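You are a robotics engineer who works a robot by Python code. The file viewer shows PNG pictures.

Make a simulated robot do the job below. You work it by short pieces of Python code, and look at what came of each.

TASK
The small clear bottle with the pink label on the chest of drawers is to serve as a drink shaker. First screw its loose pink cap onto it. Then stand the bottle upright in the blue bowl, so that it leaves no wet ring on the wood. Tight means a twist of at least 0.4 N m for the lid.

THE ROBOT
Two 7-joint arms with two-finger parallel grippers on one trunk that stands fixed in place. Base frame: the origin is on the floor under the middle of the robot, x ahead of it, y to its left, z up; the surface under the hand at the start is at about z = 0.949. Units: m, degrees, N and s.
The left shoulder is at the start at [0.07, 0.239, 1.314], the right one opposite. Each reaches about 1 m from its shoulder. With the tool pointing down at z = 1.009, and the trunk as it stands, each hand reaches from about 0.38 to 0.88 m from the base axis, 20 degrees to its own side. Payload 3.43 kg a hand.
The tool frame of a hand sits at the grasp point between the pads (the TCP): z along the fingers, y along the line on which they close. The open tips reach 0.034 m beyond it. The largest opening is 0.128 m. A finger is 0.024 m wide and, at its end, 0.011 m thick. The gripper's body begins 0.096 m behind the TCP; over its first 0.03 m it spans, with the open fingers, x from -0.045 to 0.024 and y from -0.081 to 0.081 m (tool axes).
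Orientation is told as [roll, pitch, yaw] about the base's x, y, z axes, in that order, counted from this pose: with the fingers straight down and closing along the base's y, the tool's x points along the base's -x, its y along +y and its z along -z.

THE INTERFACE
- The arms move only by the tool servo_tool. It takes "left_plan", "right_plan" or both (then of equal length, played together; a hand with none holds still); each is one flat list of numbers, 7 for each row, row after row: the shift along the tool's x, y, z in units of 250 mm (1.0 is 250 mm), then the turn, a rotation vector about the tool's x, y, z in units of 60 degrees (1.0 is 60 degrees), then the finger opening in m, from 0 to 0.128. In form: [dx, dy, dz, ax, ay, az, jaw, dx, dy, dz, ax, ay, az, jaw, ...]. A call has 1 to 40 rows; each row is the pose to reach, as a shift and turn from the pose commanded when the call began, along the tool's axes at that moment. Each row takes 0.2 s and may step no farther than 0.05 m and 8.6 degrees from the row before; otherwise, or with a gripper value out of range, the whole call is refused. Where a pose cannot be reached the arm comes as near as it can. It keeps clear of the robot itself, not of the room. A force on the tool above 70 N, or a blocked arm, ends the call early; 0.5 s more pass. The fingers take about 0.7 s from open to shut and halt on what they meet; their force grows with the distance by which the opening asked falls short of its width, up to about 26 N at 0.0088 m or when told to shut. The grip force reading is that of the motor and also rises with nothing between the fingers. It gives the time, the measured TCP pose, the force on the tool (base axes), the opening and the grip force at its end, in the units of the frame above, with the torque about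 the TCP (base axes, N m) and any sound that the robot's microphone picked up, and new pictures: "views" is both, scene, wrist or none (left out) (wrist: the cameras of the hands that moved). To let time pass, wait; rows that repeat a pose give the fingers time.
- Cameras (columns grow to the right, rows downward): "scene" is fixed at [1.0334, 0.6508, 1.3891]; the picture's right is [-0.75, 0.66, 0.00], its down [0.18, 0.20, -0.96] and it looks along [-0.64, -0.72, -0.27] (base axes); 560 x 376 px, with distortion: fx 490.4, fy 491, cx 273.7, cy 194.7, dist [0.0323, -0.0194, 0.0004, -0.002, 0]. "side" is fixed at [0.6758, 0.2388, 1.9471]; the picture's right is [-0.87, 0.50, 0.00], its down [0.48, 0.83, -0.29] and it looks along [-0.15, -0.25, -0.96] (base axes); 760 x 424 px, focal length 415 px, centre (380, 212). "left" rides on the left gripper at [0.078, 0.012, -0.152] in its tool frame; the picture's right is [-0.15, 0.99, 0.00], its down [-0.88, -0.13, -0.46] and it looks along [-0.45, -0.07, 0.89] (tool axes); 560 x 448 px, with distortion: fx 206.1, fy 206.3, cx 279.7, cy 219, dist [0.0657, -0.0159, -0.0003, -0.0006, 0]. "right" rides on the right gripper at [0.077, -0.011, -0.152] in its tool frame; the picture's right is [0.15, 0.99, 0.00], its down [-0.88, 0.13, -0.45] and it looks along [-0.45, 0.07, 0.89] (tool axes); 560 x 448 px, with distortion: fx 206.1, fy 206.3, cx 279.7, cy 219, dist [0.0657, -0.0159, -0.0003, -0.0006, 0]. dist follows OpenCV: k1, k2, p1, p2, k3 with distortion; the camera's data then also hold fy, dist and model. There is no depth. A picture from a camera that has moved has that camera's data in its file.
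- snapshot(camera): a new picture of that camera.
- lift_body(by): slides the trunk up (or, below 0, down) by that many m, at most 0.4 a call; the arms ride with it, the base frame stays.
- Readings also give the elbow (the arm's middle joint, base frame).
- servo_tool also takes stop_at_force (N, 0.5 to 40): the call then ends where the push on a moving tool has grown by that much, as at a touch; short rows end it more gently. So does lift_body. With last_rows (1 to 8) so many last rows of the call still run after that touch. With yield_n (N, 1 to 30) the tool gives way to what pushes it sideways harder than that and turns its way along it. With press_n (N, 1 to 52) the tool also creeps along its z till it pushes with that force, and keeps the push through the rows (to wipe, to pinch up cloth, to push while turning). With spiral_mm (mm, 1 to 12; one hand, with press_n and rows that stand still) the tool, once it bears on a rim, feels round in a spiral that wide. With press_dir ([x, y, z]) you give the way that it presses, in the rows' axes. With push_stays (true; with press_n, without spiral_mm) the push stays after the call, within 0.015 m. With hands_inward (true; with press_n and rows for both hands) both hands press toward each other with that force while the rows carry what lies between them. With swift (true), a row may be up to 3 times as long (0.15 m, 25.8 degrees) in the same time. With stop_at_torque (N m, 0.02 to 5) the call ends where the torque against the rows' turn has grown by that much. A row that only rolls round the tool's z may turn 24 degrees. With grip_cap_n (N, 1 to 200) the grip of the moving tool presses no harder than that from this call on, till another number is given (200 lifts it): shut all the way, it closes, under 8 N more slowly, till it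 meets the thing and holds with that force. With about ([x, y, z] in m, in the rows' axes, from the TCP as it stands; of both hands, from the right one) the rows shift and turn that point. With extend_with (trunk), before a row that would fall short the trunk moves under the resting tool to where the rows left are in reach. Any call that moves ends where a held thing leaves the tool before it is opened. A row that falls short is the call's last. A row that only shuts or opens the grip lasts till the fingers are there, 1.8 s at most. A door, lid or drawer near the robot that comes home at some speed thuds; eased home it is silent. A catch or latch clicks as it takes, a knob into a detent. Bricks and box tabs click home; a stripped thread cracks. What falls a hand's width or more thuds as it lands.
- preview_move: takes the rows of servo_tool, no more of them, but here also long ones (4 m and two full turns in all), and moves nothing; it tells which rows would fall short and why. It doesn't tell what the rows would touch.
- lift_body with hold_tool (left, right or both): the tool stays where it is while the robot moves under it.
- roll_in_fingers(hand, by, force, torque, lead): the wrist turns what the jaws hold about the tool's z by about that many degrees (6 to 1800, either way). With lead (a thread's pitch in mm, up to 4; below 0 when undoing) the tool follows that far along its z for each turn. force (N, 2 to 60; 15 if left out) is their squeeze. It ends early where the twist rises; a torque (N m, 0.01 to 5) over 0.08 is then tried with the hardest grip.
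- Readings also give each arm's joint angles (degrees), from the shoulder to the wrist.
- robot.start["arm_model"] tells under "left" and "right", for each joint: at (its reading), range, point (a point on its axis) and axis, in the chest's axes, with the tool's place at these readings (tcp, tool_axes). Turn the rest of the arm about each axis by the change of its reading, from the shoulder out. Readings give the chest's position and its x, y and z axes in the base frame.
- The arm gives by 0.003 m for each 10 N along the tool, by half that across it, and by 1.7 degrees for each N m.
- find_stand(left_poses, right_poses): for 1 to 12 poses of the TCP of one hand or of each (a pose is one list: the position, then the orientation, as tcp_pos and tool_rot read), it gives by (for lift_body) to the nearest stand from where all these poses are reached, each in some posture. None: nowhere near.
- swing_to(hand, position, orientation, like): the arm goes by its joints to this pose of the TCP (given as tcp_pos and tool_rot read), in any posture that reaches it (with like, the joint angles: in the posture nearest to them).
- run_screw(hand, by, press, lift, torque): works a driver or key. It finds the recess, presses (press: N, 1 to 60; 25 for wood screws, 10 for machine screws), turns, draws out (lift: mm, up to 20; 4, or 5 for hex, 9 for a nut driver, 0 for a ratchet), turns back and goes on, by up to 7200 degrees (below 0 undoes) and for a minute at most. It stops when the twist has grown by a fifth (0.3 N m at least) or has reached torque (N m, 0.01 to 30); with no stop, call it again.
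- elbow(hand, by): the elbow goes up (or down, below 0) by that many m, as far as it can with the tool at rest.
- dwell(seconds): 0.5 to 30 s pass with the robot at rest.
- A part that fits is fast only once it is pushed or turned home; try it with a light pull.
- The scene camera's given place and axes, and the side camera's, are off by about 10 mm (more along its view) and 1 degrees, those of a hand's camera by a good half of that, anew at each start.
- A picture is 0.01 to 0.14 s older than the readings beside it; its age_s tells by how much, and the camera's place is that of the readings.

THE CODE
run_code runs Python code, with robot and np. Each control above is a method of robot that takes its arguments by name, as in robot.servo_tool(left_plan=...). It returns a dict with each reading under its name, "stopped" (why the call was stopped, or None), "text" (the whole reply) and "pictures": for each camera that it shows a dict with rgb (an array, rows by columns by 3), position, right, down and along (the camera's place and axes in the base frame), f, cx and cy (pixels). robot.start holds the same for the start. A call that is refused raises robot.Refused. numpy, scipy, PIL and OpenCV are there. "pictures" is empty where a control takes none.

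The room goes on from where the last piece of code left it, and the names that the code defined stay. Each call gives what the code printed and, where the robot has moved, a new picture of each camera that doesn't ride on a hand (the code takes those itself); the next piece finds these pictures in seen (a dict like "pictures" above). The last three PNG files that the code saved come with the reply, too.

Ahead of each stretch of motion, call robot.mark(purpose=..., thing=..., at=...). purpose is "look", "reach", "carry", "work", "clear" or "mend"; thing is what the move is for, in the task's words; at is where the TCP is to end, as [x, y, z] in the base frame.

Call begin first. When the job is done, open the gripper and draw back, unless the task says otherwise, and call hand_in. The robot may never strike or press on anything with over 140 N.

Request:
begin()

```text
The code runs in /workdir/runs/start0.
time: 0.0
left_tcp_pos: [0.4337, 0.2918, 1.2904]
left_tool_rot: [0.0, 0.1, 0.0]
left_force: [-0.4, -0.2, -0.3]
left_wrist_torque: [-0.02, 0.02, -0.01]
left_gripper_width: 0.128
left_finger_force: 0.0
left_joint angles: [111.3, 57.8, -77.7, 124.7, 117.5, -107.4, 72.6]
left_elbow: [0.3045, 0.5849, 1.4153]
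right_tcp_pos: [0.5797, -0.1613, 1.3191]
right_tool_rot: [0.0, 0.0, 0.1]
right_force: [0.4, 0.2, 0.3]
right_wrist_torque: [-0.01, 0.02, -0.04]
right_gripper_width: 0.1279
right_finger_force: 0.1
right_joint angles: [106.0, 32.1, -75.2, 95.8, -73.2, 111.2, -111.4]
right_elbow: [0.4302, -0.4375, 1.4268]
trunk travel left (down, up): [-0.794, 0.146]
chest position: [0.005, 0.0005, 1.3139]
chest axes: [[1.0, 0.0, -0.0039], [0.0, 1.0, -0.0006], [0.0039, 0.0006, 1.0]]
at 0 s; pictures: scene, side
```

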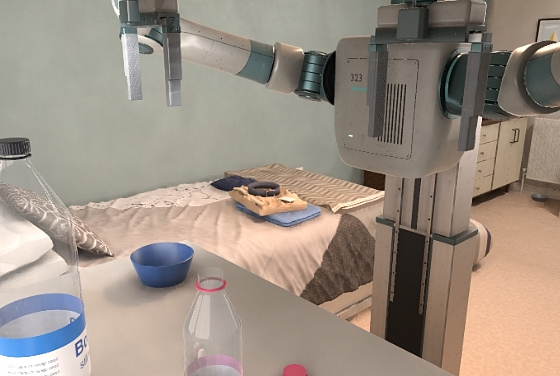

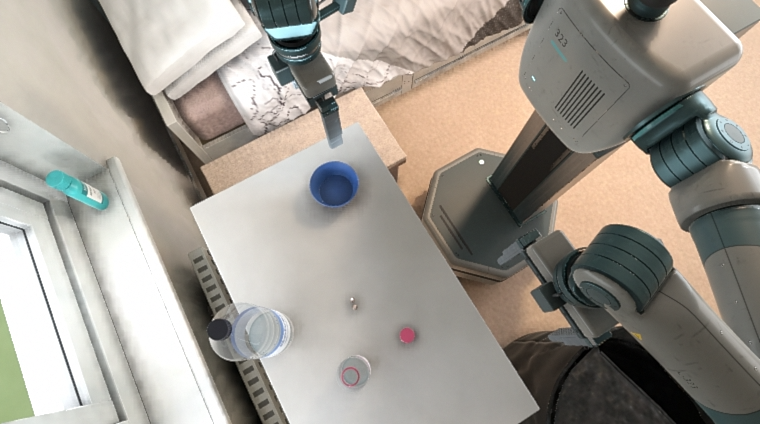

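```python
from PIL import Image
import cv2, json
S=robot.start
print(S.keys())
print(S['arm_model'])
P={}
for c in ['scene','side','left','right']:
    r=robot.snapshot(camera=c)
    P[c]=r['pictures'][c]
    print(c,{k:v for k,v in P[c].items() if k!='rgb'})
    
def save(p,name,box=None,s=1):
    im=Image.fromarray(p['rgb'] if isinstance(p,dict) else p)
    if box: im=im.crop(box)
    im=im.resize((int(im.width*s),int(im.height*s)),Image.LANCZOS)
    im.save(name)
save(P['left'],'l.png',s=2);save(P['right'],'r.png',s=2)
save(P['side'],'s.png',(280,280,460,424),6)
```

```text
dict_keys(['stopped', 'text', 'time', 'left_tcp_pos', 'left_tool_rot', 'left_force', 'left_wrist_torque', 'left_gripper_width', 'left_finger_force', 'left_joint angles', 'left_elbow', 'right_tcp_pos', 'right_tool_rot', 'right_force', 'right_wrist_torque', 'right_gripper_width', 'right_finger_force', 'right_joint angles', 'right_elbow', 'trunk travel left (down, up)', 'chest position', 'chest axes', 'pictures', 'arm_model'])
{'left': {'at': [111.31, 57.75, -77.7, 124.75, 117.53, -107.35, 72.58], 'range': [[-66.0, 170.0], [-23.0, 147.0], [-147.0, 147.0], [2.0, 144.0], [-164.0, 164.0], [-115.0, 115.0], [-172.0, 172.0]], 'point': [[0.0649, 0.1625, 0.0007], [0.0649, 0.2386, 0.0008], [0.1287, 0.3473, 0.026], [0.3001, 0.5838, 0.1012], [0.3569, 0.4987, 0.1481], [0.422, 0.2903, 0.2167], [0.4224, 0.2903, 0.1617]], 'axis': [[0.0, -1.0, -0.0006], [-0.367, -0.0006, 0.9302], [-0.4964, -0.8456, -0.1963], [0.5261, -0.1131, -0.8429], [-0.2845, 0.9106, -0.2998], [-0.9539, -0.3002, -0.0067], [-0.0068, -0.0004, 1.0]], 'slides': [False, False, False, False, False, False, False], 'tcp': [0.4236, 0.2904, -0.0193], 'tool_axes': [[-1.0, -0.0008, -0.0068], [-0.0008, 1.0, 0.0004], [0.0068, 0.0004, -1.0]]}, 'right': {'at': [106.02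, 32.09, -75.18, 95.8, -73.22, 111.15, -111.35], 'range': [[-66.0, 170.0], [-23.0, 147.0], [-147.0, 147.0], [2.0, 144.0], [-164.0, 164.0], [-115.0, 115.0], [-172.0, 172.0]], 'point': [[0.0649, -0.1641, 0.0005], [0.0649, -0.2403, 0.0005], [0.1694, -0.3086, 0.0309], [0.4271, -0.4412, 0.1146], [0.4912, -0.3623, 0.1627], [0.5684, -0.1635, 0.246], [0.5688, -0.1635, 0.191]], 'axis': [[0.0, -1.0, -0.0006], [0.2797, 0.0006, -0.9601], [0.8134, -0.5315, 0.2366], [-0.4009, -0.2173, 0.89], [0.3373, 0.8682, 0.3639], [-0.9313, 0.3643, -0.0062], [0.0069, 0.0008, -1.0]], 'slides': [False, False, False, False, False, False, False], 'tcp': [0.57, -0.1633, 0.01], 'tool_axes': [[-1.0, 0.0002, -0.0069], [0.0002, 1.0, 0.0008], [0.0069, 0.0008, -1.0]]}}
scene {'position': array([1.0334, 0.6508, 1.3891]), 'right': array([-0.748 ,  0.6637,  0.    ]), 'down': array([ 0.1803,  0.2032, -0.9624]), 'along': array([-0.6387, -0.7199, -0.2717]), 'f': 490.4, 'cx': 273.7, 'cy': 194.7, 'fy': 491.0, 'dist': array([ 0.0323, -0.0194,  0.0004, -0.002 ,  0.    ]), 'model': 'radial', 'age_s': 0.102}
side {'position': array([0.6758, 0.2388, 1.9471]), 'right': array([-0.8658,  0.5005,  0.    ]), 'down': array([ 0.4786,  0.828 , -0.2921]), 'along': array([-0.1462, -0.2529, -0.9564]), 'f': 414.6, 'cx': 380.0, 'cy': 212.0, 'age_s': 0.051}
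left {'position': array([0.3559, 0.3042, 1.4424]), 'right': array([ 0.1456,  0.9893, -0.0018]), 'down': array([ 0.8815, -0.1289,  0.4544]), 'along': array([ 0.4493, -0.0677, -0.8908]), 'f': 206.1, 'cx': 279.7, 'cy': 219.0, 'fy': 206.3, 'dist': array([ 0.0657, -0.0159, -0.0003, -0.0006,  0.    ]), 'model': 'radial', 'age_s': 0.039}
right {'position': array([ 0.5031, -0.1724,  1.4716]), 'right': array([-1.466e-01,  9.892e-01,  2.000e-04]), 'down': array([0.8806, 0.1303, 0.4556]), 'along': array([ 0.4507,  0.067 , -0.8901]), 'f': 206.1, 'cx': 279.7, 'cy': 219.0, 'fy': 206.3, 'dist': array([ 0.0657, -0.0159, -0.0003, -0.0006,  0.    ]), 'model': 'radial', 'age_s': 0.035}
at 0 s; pictures: l.png, r.png, s.png
```

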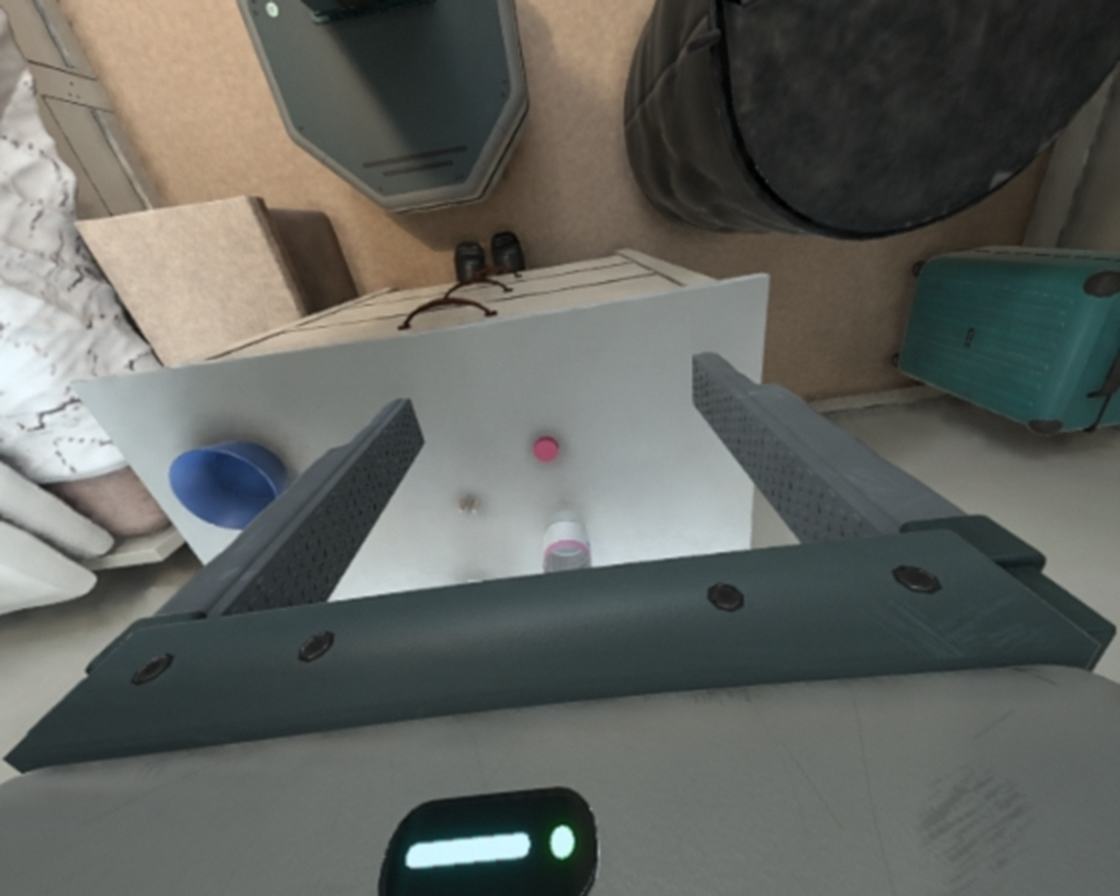

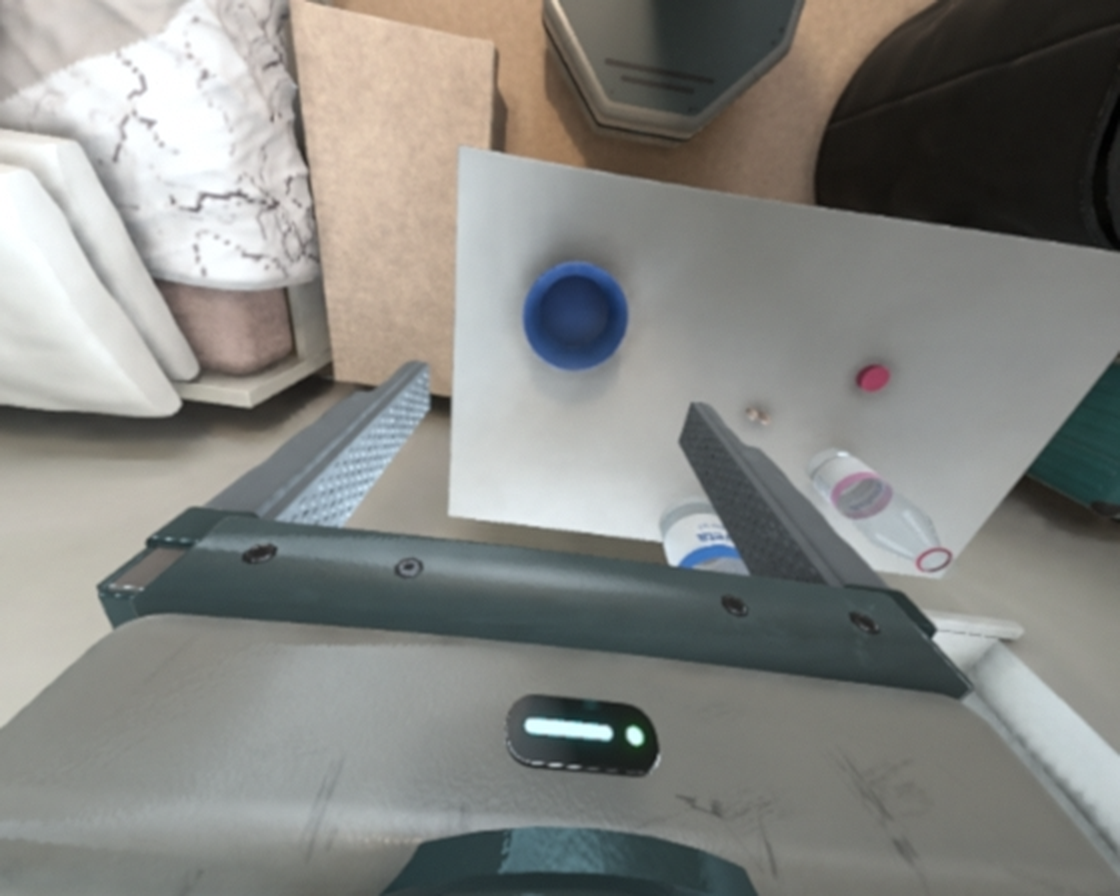

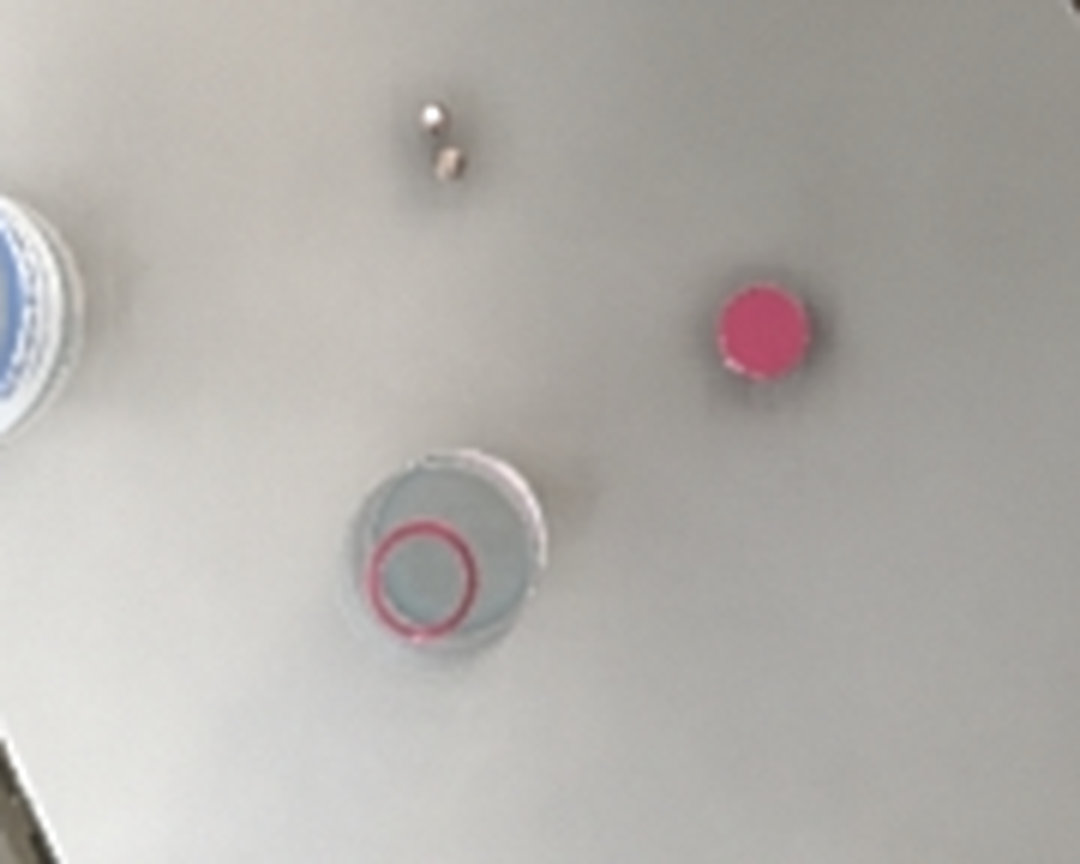

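```python
save(P['scene'],'a.png',(120,226,330,376),6)
save(P['right'],'b.png',(360,160,500,300),8)
save(P['left'],'c.png',(220,200,320,300),10)
```

```text
at 0 s; pictures: a.png, b.png, c.png
```

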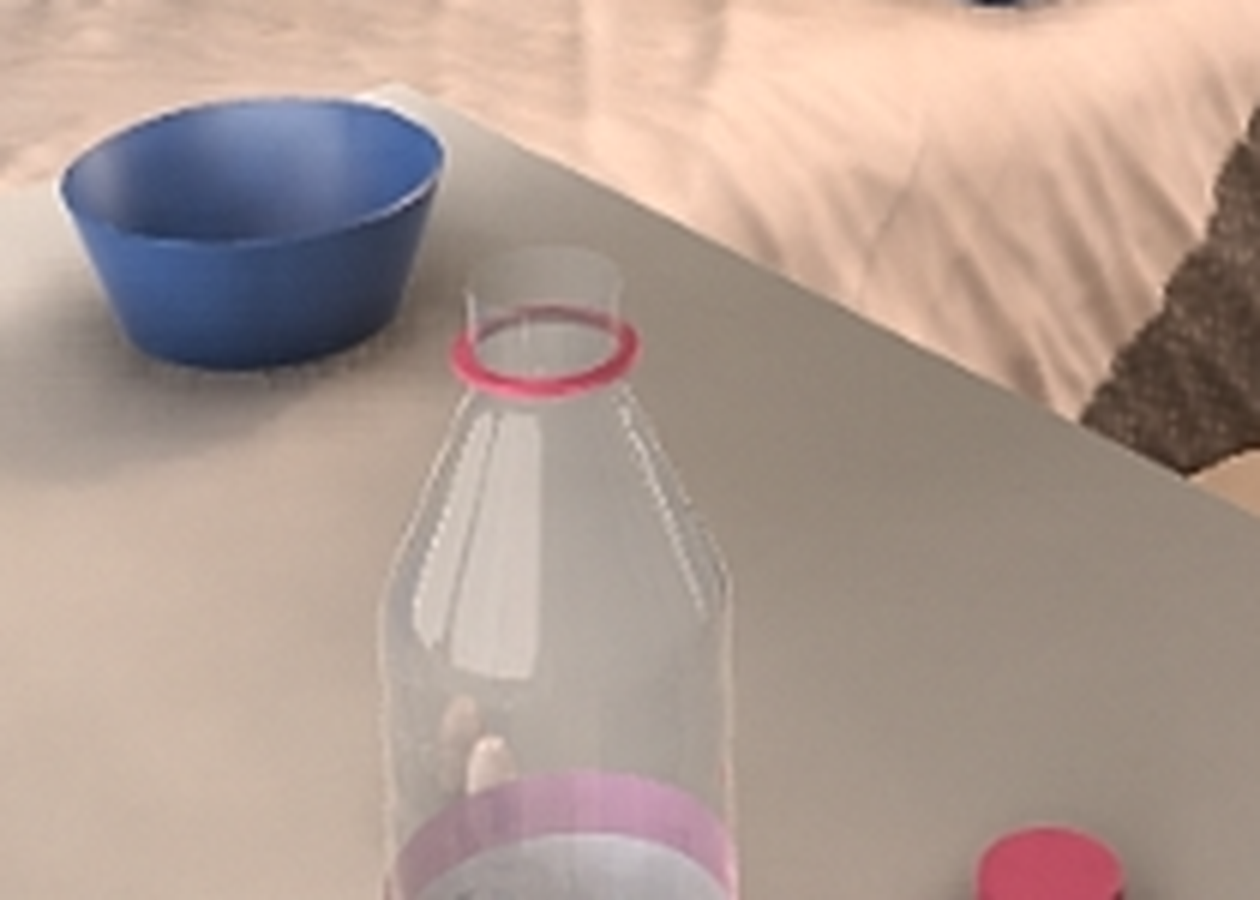

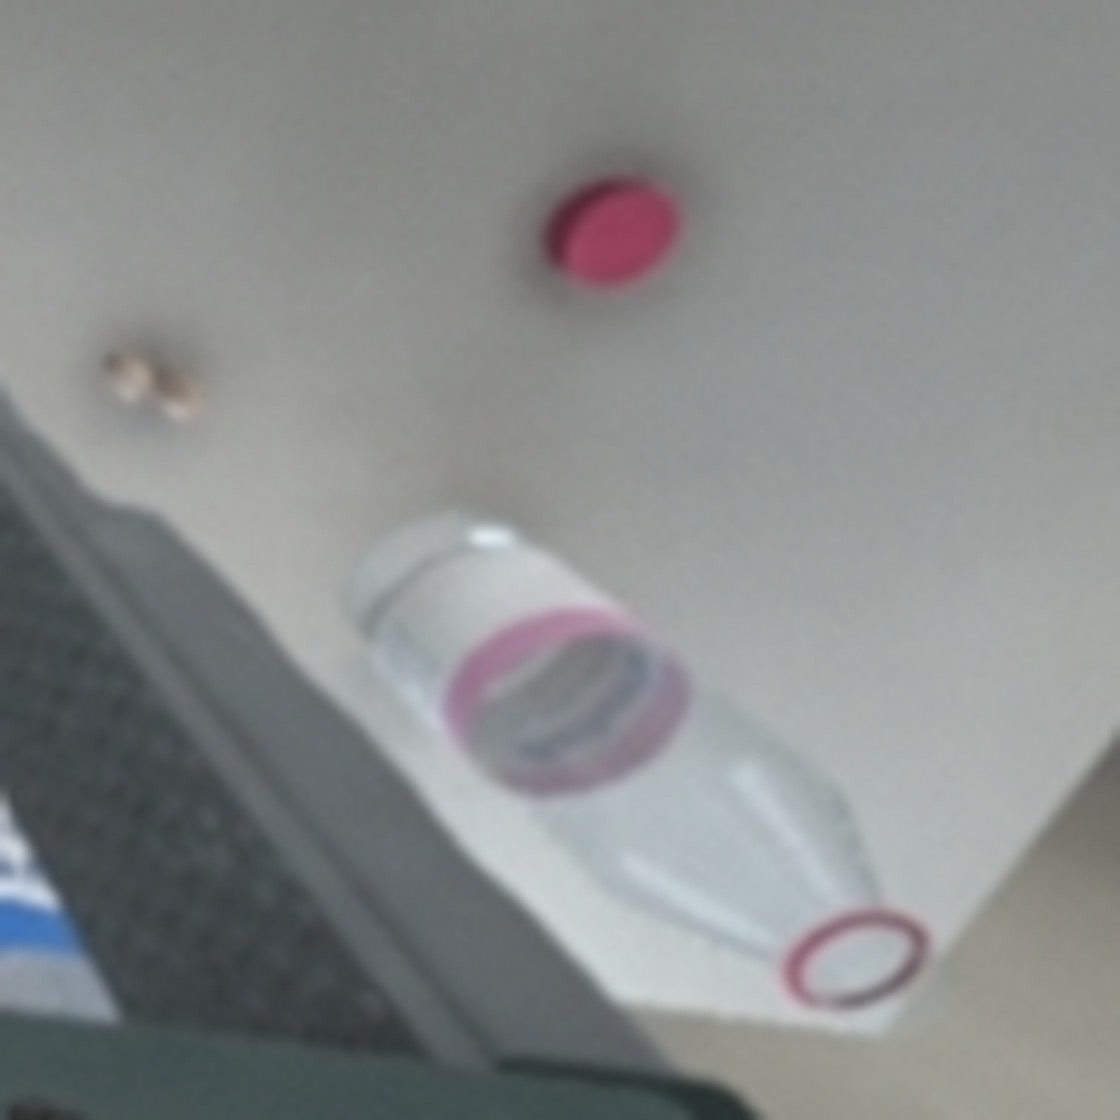

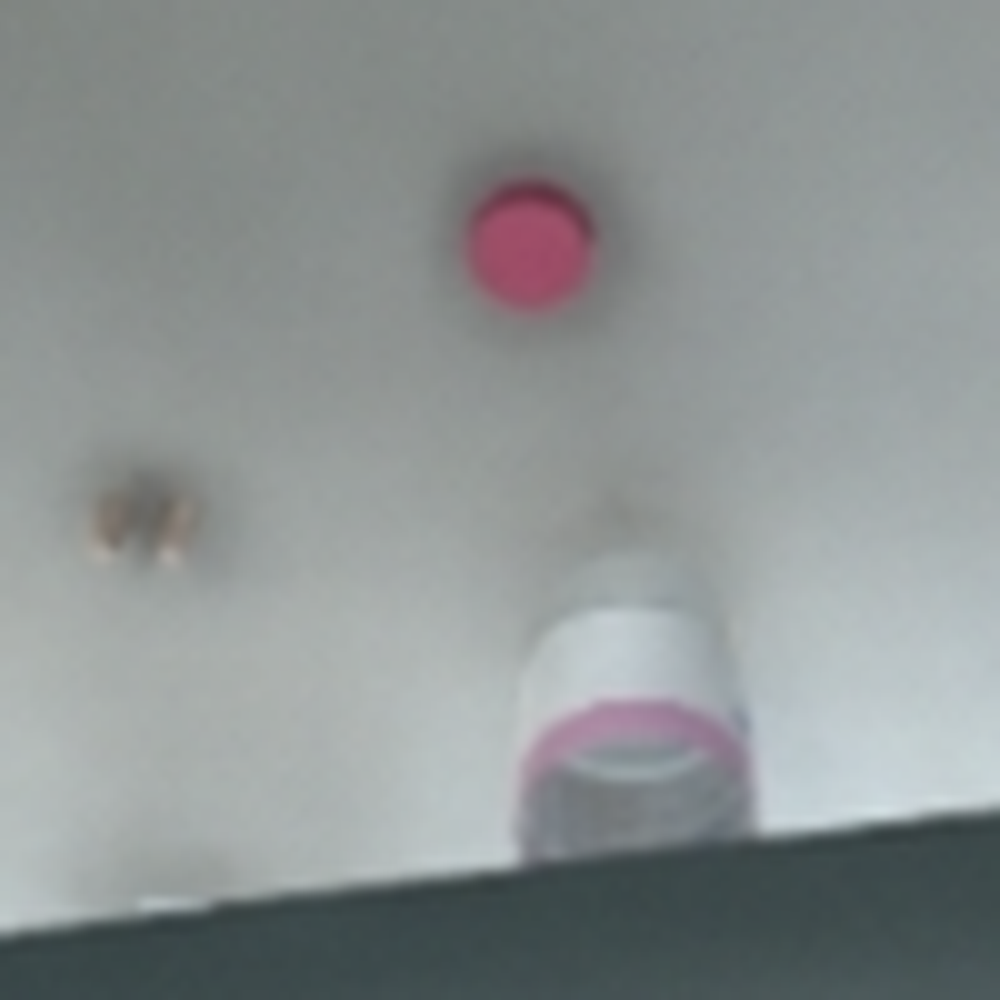

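```python
from scipy.spatial.transform import Rotation as Rot
from scipy.optimize import least_squares
def Kd(p):
    K=np.array([[p['f'],0,p['cx']],[0,p.get('fy',p['f']),p['cy']],[0,0,1.]])
    return K,np.array(p.get('dist',np.zeros(5)),float)
def Rc(p):
    M=np.array([p['right'],p['down'],p['along']]).T
    U,_,V=np.linalg.svd(M); return U@V
def ray(p,uv):
    K,d=Kd(p)
    n=cv2.undistortPointsIter(np.array([[uv]],float),K,d,None,None,(3,100,1e-10))[0,0]
    v=Rc(p)@np.array([n[0],n[1],1]); return np.array(p['position']),v/np.linalg.norm(v)
def proj(p,X):
    K,d=Kd(p); X=np.atleast_2d(X)
    Y=(X-np.array(p['position']))@Rc(p)
    return cv2.projectPoints(Y.astype(float),np.zeros(3),np.zeros(3),K,d)[0][:,0]
def onz(p,uv,z):
    o,v=ray(p,uv); return o+v*(z-o[2])/v[2]
def tri(obs):
    A=np.zeros((3,3));b=np.zeros(3)
    for p,uv in obs:
        o,v=ray(p,uv);M=np.eye(3)-np.outer(v,v);A+=M;b+=M@o
    X=np.linalg.solve(A,b)
    return X,[np.round(proj(p,X)[0]-uv,1) for p,uv in obs]
np.set_printoptions(precision=4,suppress=True)
def px(box,s,u,v): return (box[0]+u/s-0.5,box[1]+v/s-0.5)
cap={'side':px((280,280),6,763,333),'scene':px((120,226),6,1050,872),'right':px((360,160),8,622,237),'left':px((220,200),10,530,255)}
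ring={'side':px((280,280),6,422,580),'scene':px((120,226),6,546,352),'right':px((360,160),8,857,959)}
for o in (cap,ring):
    print(tri([(P[c],uv) for c,uv in o.items()]))
for c,uv in cap.items(): print(c,onz(P[c],uv,0.962))
print(onz(P['right'],(287.5,157.5),1.0),onz(P['side'],(334,184),1.0))
save(P['side'],'a.png',(170,90,560,424),3)
save(P['scene'],'b.png',None,2.5)
```

```text
(array([0.6189, 0.2463, 0.9682]), [array([-3.4, -6.5]), array([9.6, 6.4]), array([2.2, 0.5]), array([0.3, 3. ])])
(array([0.7577, 0.2546, 1.1455]), [array([-4.6, -6. ]), array([10.3,  7.7]), array([4.1, 4.8])])
side [0.6192 0.2624 0.962 ]
scene [0.6128 0.2212 0.962 ]
right [0.6199 0.2455 0.962 ]
left [0.6131 0.2462 0.962 ]
[ 0.5878 -0.1422  1.    ] [ 0.5924 -0.1296  1.    ]
at 0 s; pictures: a.png, b.png
```

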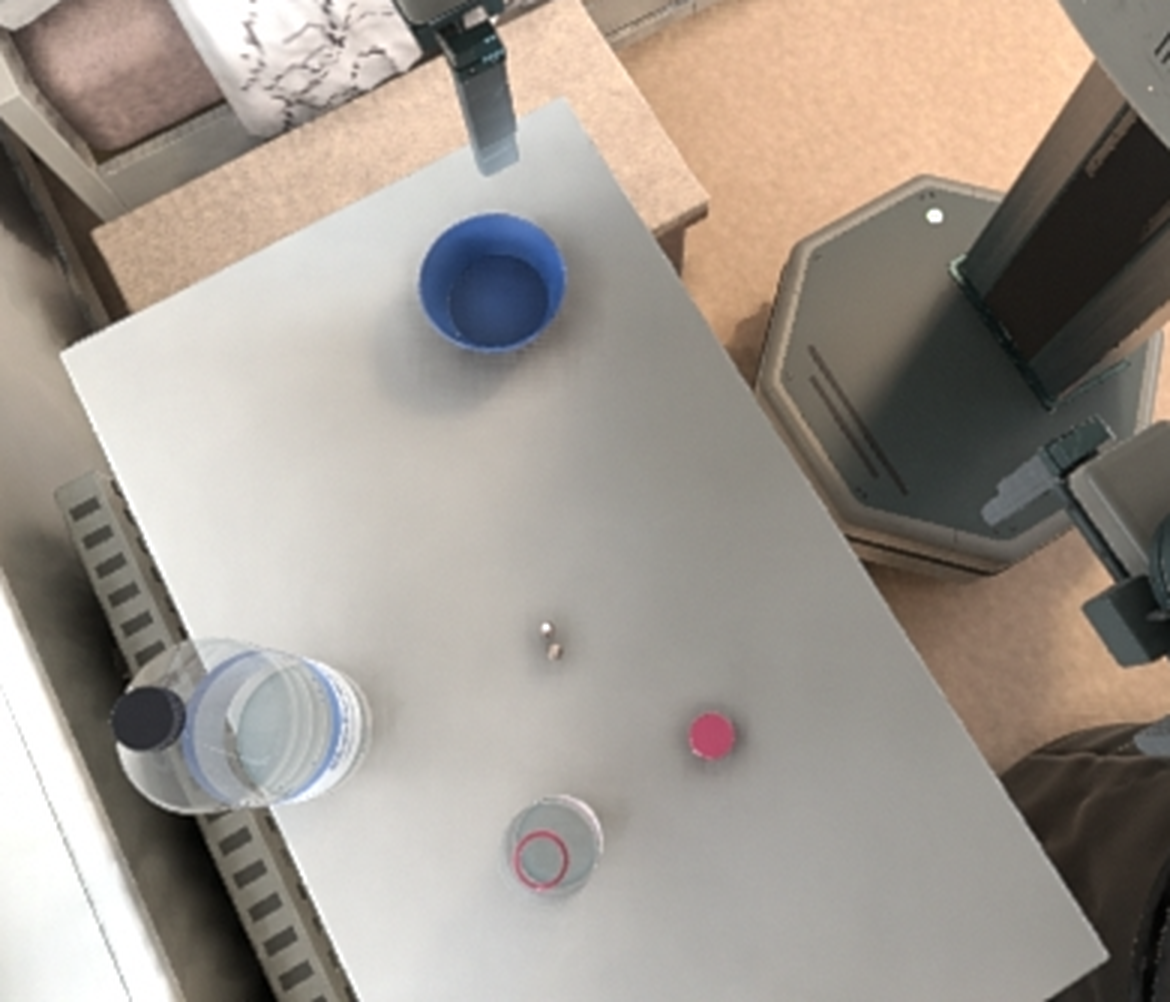

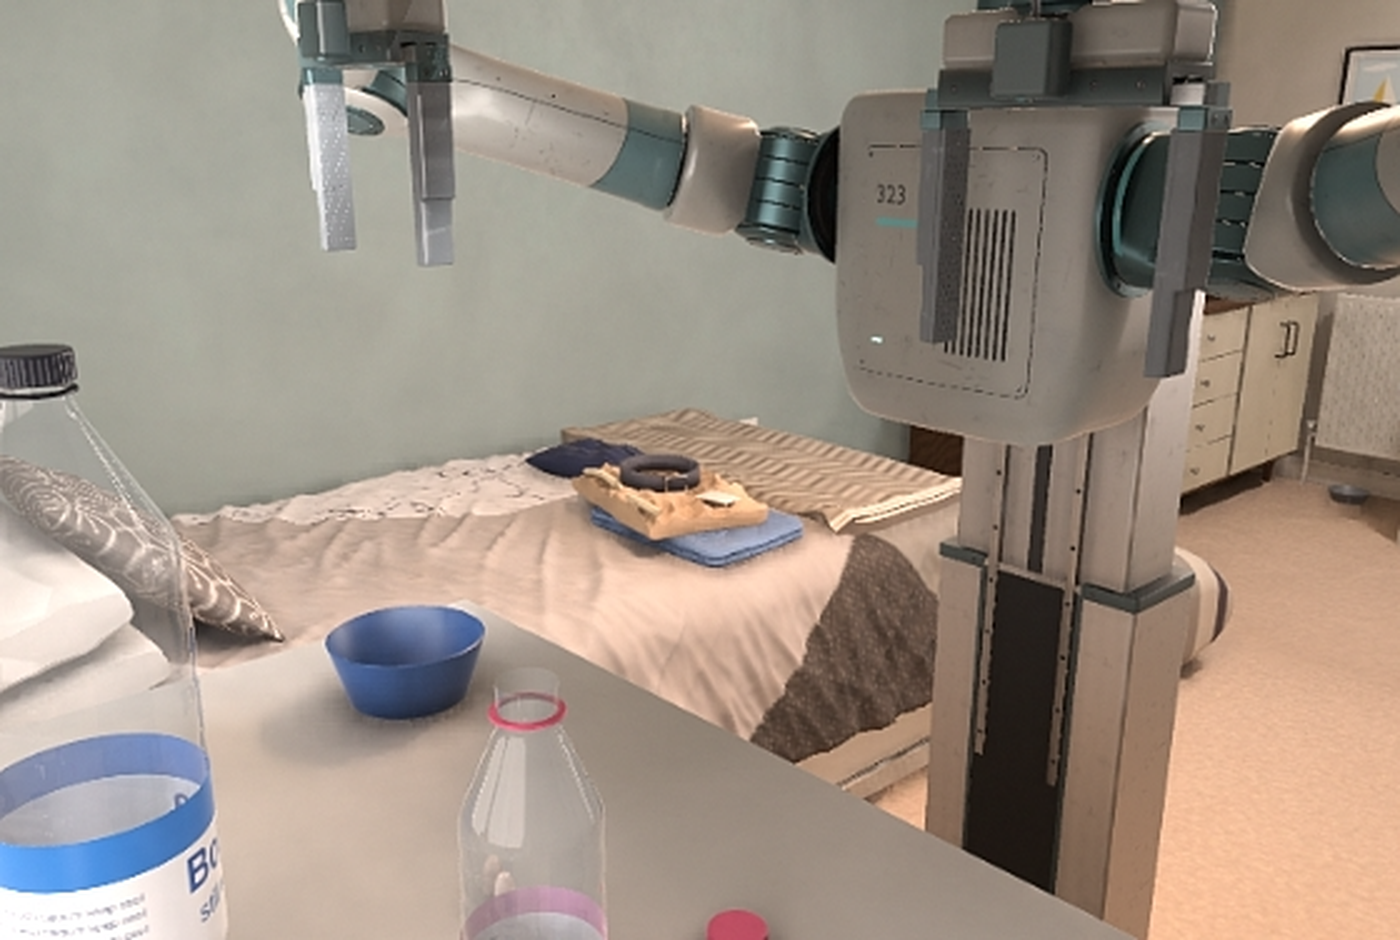

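```python
R0=np.diag([-1.,1,-1])
def Rtool(rpy): return Rot.from_euler('xyz',rpy,degrees=True).as_matrix()@R0
def rpy(R): return Rot.from_matrix(R@R0.T).as_euler('xyz',degrees=True)
def pose(r,h): return np.array(r[h+'_tcp_pos']),Rtool(r[h+'_tool_rot'])
def tips(r,h):
    t,R=pose(r,h);w=r[h+'_gripper_width']/2
    return np.array([t+R@np.array([sx*.012,sy*(w+o),.034]) for sy in(-1,1) for o in (0,.011) for sx in(-1,1)])
def ov(p,pts,box,s,col=(0,255,0)):
    im=np.array(Image.fromarray(p['rgb']).crop(box).resize((int((box[2]-box[0])*s),int((box[3]-box[1])*s)),Image.LANCZOS))
    if pts is not None and len(pts):
      for u,v in proj(p,pts):
        cv2.circle(im,(int(round((u+.5-box[0])*s)),int(round((v+.5-box[1])*s))),2,col,-1)
    return im
Image.fromarray(np.vstack([ov(P['left'],tips(S,'left'),(180,160,380,240),6),ov(P['right'],tips(S,'right'),(180,160,380,240),6)])).save('a.png')
Image.fromarray(np.vstack([ov(P['scene'],tips(S,'left'),(350,110,500,170),8),ov(P['scene'],tips(S,'right'),(80,70,230,130),8)])).save('b.png')
Image.fromarray(np.hstack([ov(P['side'],tips(S,'left'),(480,230,580,360),7),ov(P['side'],tips(S,'right'),(280,60,380,190),7)])).save('c.png')
for c,h in [('left','left'),('right','right'),('scene','left'),('scene','right')]: print(c,h,proj(P[c],tips(S,h)))
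```

```text
left left [[218.6424 223.3434]
 [211.6052 201.6566]
 [208.0595 224.7262]
 [200.4349 203.1482]
 [345.6858 206.6182]
 [345.7383 182.9693]
 [357.2912 205.0789]
 [358.0295 181.186 ]]
right right [[212.7174 204.8831]
 [212.5769 181.0916]
 [201.0734 203.331 ]
 [200.242  179.2914]
 [339.8401 221.6779]
 [346.8078 199.8826]
 [350.4177 223.0627]
 [357.9721 201.378 ]]
scene left [[382.5815 150.6407]
 [392.3641 148.6208]
 [376.4344 149.609 ]
 [386.2364 147.6326]
 [465.8214 164.5759]
 [475.0788 161.9257]
 [474.1658 165.9702]
 [483.3429 163.2525]]
scene right [[142.2238 112.1789]
 [153.6224 111.3017]
 [139.5046 111.6984]
 [150.8563 110.8365]
 [177.4852 118.4044]
 [189.4266 117.3159]
 [180.871  119.0015]
 [192.8583 117.8916]]
at 0 s; pictures: a.png, b.png, c.png
```

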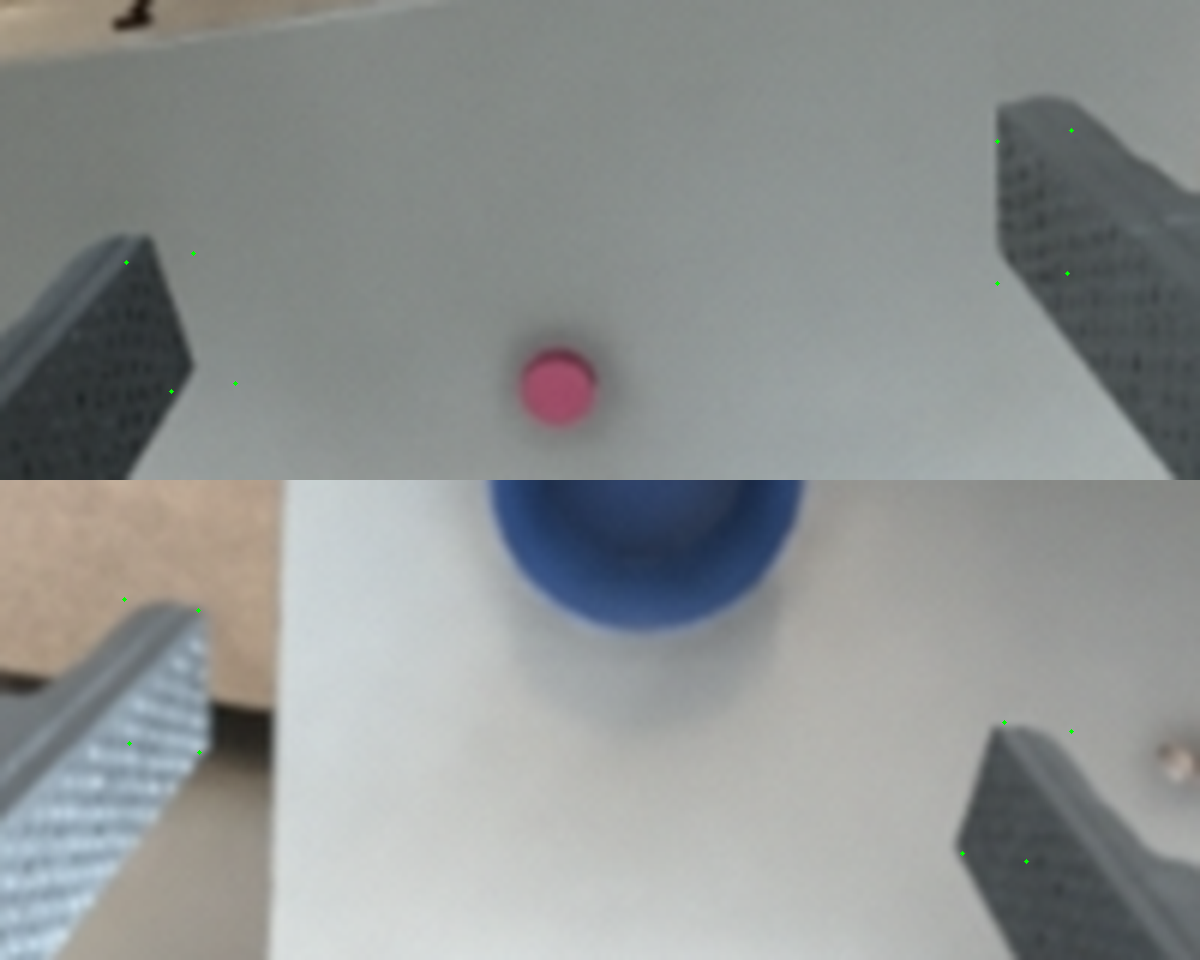

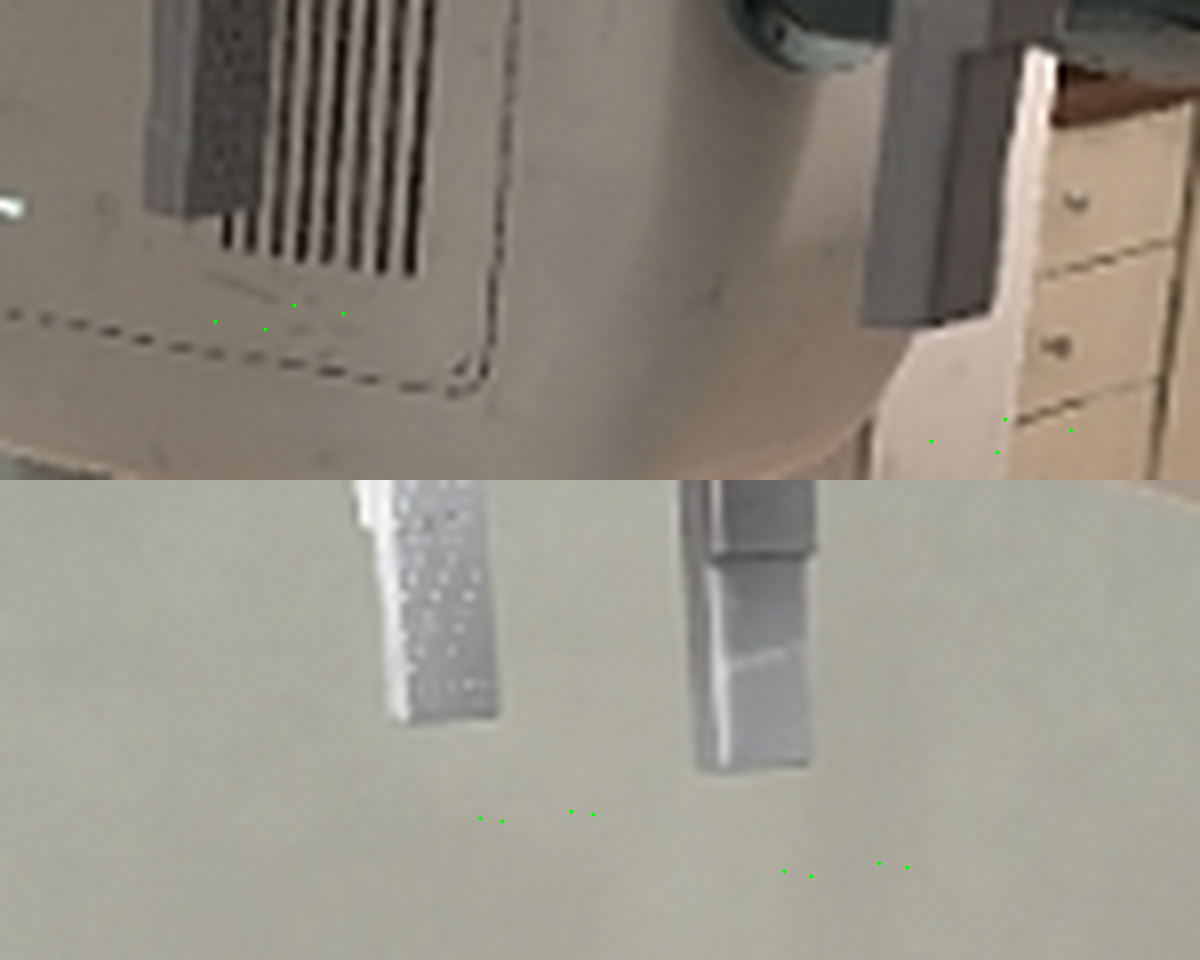

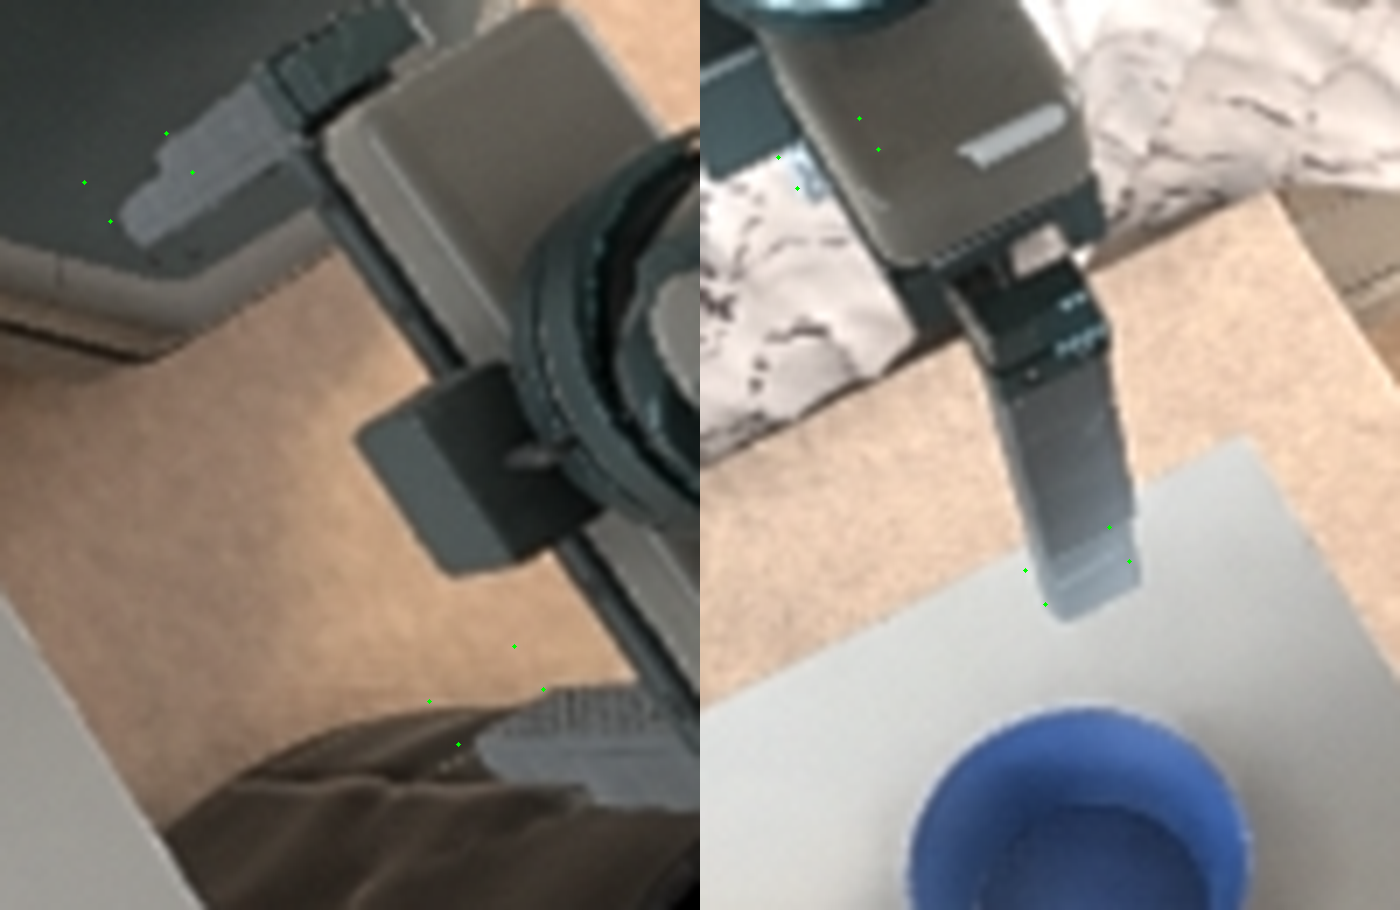

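```python
known=[] # (cam, pic, X, uv, sigma)
def addk(c,p,T,box,s,d,sig=0.6):
    for i,(u,v) in d.items(): known.append((c,p,T[i],np.array(px(box,s,u,v)),sig))
TL,TR=tips(S,'left'),tips(S,'right')
addk('left',P['left'],TL,(180,160),6,{0:(193,366),1:(150,237),4:(999,248),5:(998,107)})
addk('right',P['right'],TR,(180,160),6,{0:(212,268),1:(209,133),4:(955,370),5:(995,247)})
addk('scene',P['scene'],TL,(350,110),8,{0:(188,217),1:(262,207),2:(144,210),4:(863,322),6:(927,328),7:(990,313)},1)
addk('scene',P['scene'],TR,(80,70),8,{0:(410,244),1:(499,236),2:(390,239),4:(698,290),6:(726,293),7:(812,285)},1)
addk('side',P['side'],TL,(480,230),7,{0:(143,249),2:(118,212),4:(475,742),6:(497,780)},1)
addk('side',P['side'],TR,(280,60),7,{6:(362,623),7:(441,585)},1)
sd=lambda u,v:px((170,90),3,u,v); h2=lambda u,v:px((0,0),2,u,v)
feat={'cap':cap,'ring':ring,
'A':{'side':sd(562,97),'right':h2(460,147),'scene':px((120,226),6,398,84),'left':h2(74,382)},
'B':{'side':sd(60,355),'right':h2(449,515)},
'C':{'side':sd(1109,957),'left':h2(768,273)},
'led':{'side':sd(935,215),'left':h2(272,9)},
'ns':{'side':sd(707,203),'right':h2(494,42),'left':h2(247,196)},
'bigcap':{'side':sd(143,718),'scene':px((0,0),2.5,32,350)},
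}
feat={k:[(c,P[c],np.array(uv),0.4 if k in('cap','ring') else 1.0) for c,uv in o.items()] for k,o in feat.items()}
cams=['scene','side','left','right']
def corr(p,d):
    q=dict(p);R=Rc(p);R2=R@Rot.from_rotvec(d[3:]).as_matrix()
    q['position']=np.array(p['position'])+R@d[:3];q['right'],q['down'],q['along']=R2.T
    return q
def bundle(verbose=True):
    names=list(feat)
    x0=np.concatenate([np.zeros(24)]+[tri([(p,uv) for c,p,uv,s in feat[k]])[0] for k in names])
    def res(x):
        D={c:x[6*i:6*i+6] for i,c in enumerate(cams)};r=[]
        for c in cams:
            k=1 if c in('scene','side') else .55
            r+=list(D[c]/(k*np.array([.008,.008,.014,.014,.014,.014])))
        for c,p,X,uv,s in known: r+=list((proj(corr(p,D[c]),X)[0]-uv)/s)
        for j,k in enumerate(names):
            X=x[24+3*j:27+3*j]
            for c,p,uv,s in feat[k]: r+=list((proj(corr(p,D[c]),X)[0]-uv)/s)
            if k in 'ABC': r.append((X[2]-.949)/.002)
        return np.array(r)
    o=least_squares(res,x0,loss='soft_l1',x_scale=.01)
    D={c:o.x[6*i:6*i+6] for i,c in enumerate(cams)}
    X={k:o.x[24+3*j:27+3*j] for j,k in enumerate(names)}
    cov=np.sqrt(np.diag(np.linalg.inv(o.jac.T@o.jac)))
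    if verbose:
        print(o.cost)
        for c in cams: print(c,D[c][:3],np.degrees(D[c][3:]))
        for j,k in enumerate(names): print(k,X[k],cov[24+3*j:27+3*j],[np.round(proj(corr(p,D[c]),X[k])[0]-uv,1) for c,p,uv,s in feat[k]])
    return D,X
D,X=bundle()
Q={c:corr(P[c],D[c]) for c in cams}
def circ(c,r,n=40):
    a=np.linspace(0,2*np.pi,n,endpoint=False);return np.array(c)+r*np.c_[np.cos(a),np.sin(a),0*a]
print(tri([(Q['right'],(287.5,157.5)),(Q['side'],sd(493,282)),(Q['scene'],px((120,226),6,252,170))]))
```

```text
14.649316621120146
scene [0.0084 0.0116 0.0094] [-0.5853  0.5645  0.0818]
side [-0.0015  0.0009  0.01  ] [ 0.5853 -0.2493  0.1311]
left [0.0033 0.0021 0.01  ] [-0.2983 -0.0551  0.3453]
right [ 0.0001 -0.0004 -0.0051] [-0.2374 -0.0746 -0.2063]
cap [0.6192 0.2484 0.961 ] [0.0016 0.001  0.0014] [array([-0.1, -0. ]), array([-0.,  0.]), array([ 0.1, -0.1]), array([0.1, 0. ])]
ring [0.7546 0.2559 1.1375] [0.0013 0.0011 0.0016] [array([-0.,  0.]), array([ 0.1, -0. ]), array([-0.1,  0.1])]
A [ 0.4509 -0.2862  0.9485] [0.0022 0.0021 0.0018] [array([-0. ,  0.8]), array([-0.,  0.]), array([0.3, 0.1]), array([-0.7,  0.4])]
B [ 0.9315 -0.2873  0.9488] [0.0035 0.0028 0.002 ] [array([ 0.2, -0.1]), array([-0. ,  0.3])]
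C [0.4474 0.5224 0.9485] [0.0025 0.0027 0.0021] [array([ 0.1, -1. ]), array([0.9, 0.5])]
led [-0.074  -0.1994  0.2833] [0.0178 0.0153 0.0411] [array([-0.3,  0.4]), array([-0.2, -0.2])]
ns [ 0.2248 -0.3474  0.3803] [0.0062 0.0064 0.0158] [array([ 0.5, -0.4]), array([-0.1,  0.2]), array([0.2, 0.2])]
bigcap [0.8822 0.0927 1.2853] [0.0014 0.0022 0.0023] [array([-0.1,  0. ]), array([0.1, 0. ])]
(array([ 0.5911, -0.1436,  0.9976]), [array([-0.5,  1.1]), array([-0. , -0.3]), array([1.4, 0.3])])
at 0 s; pictures: none, as the robot has not moved
```

```python
bx,by=X['ring'][:2]; cx_,cy_=X['cap'][:2]
def model():
    return np.vstack([circ([bx,by,1.1375],.0178),circ([bx,by,1.1515],.0145),circ([bx,by,1.085],.0345),circ([bx,by,.949],.0345),circ([bx,by,1.02],.0345),
      circ([cx_,cy_,.961],.0175),circ([cx_,cy_,.949],.0175,16),circ([.5911,-.1436,.9976],.06),circ([.5911,-.1436,.949],.047)])
Image.fromarray(ov(Q['scene'],model(),(120,226,330,376),6)).save('a.png')
Image.fromarray(ov(Q['right'],model(),(250,120,500,300),5.5)).save('b.png')
Image.fromarray(np.hstack([ov(Q['side'],model(),(290,150,430,400),4),ov(Q['left'],model(),(220,200,320,300),10)])).save('c.png')
```

```text
at 0 s; pictures: a.png, b.png, c.png
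```

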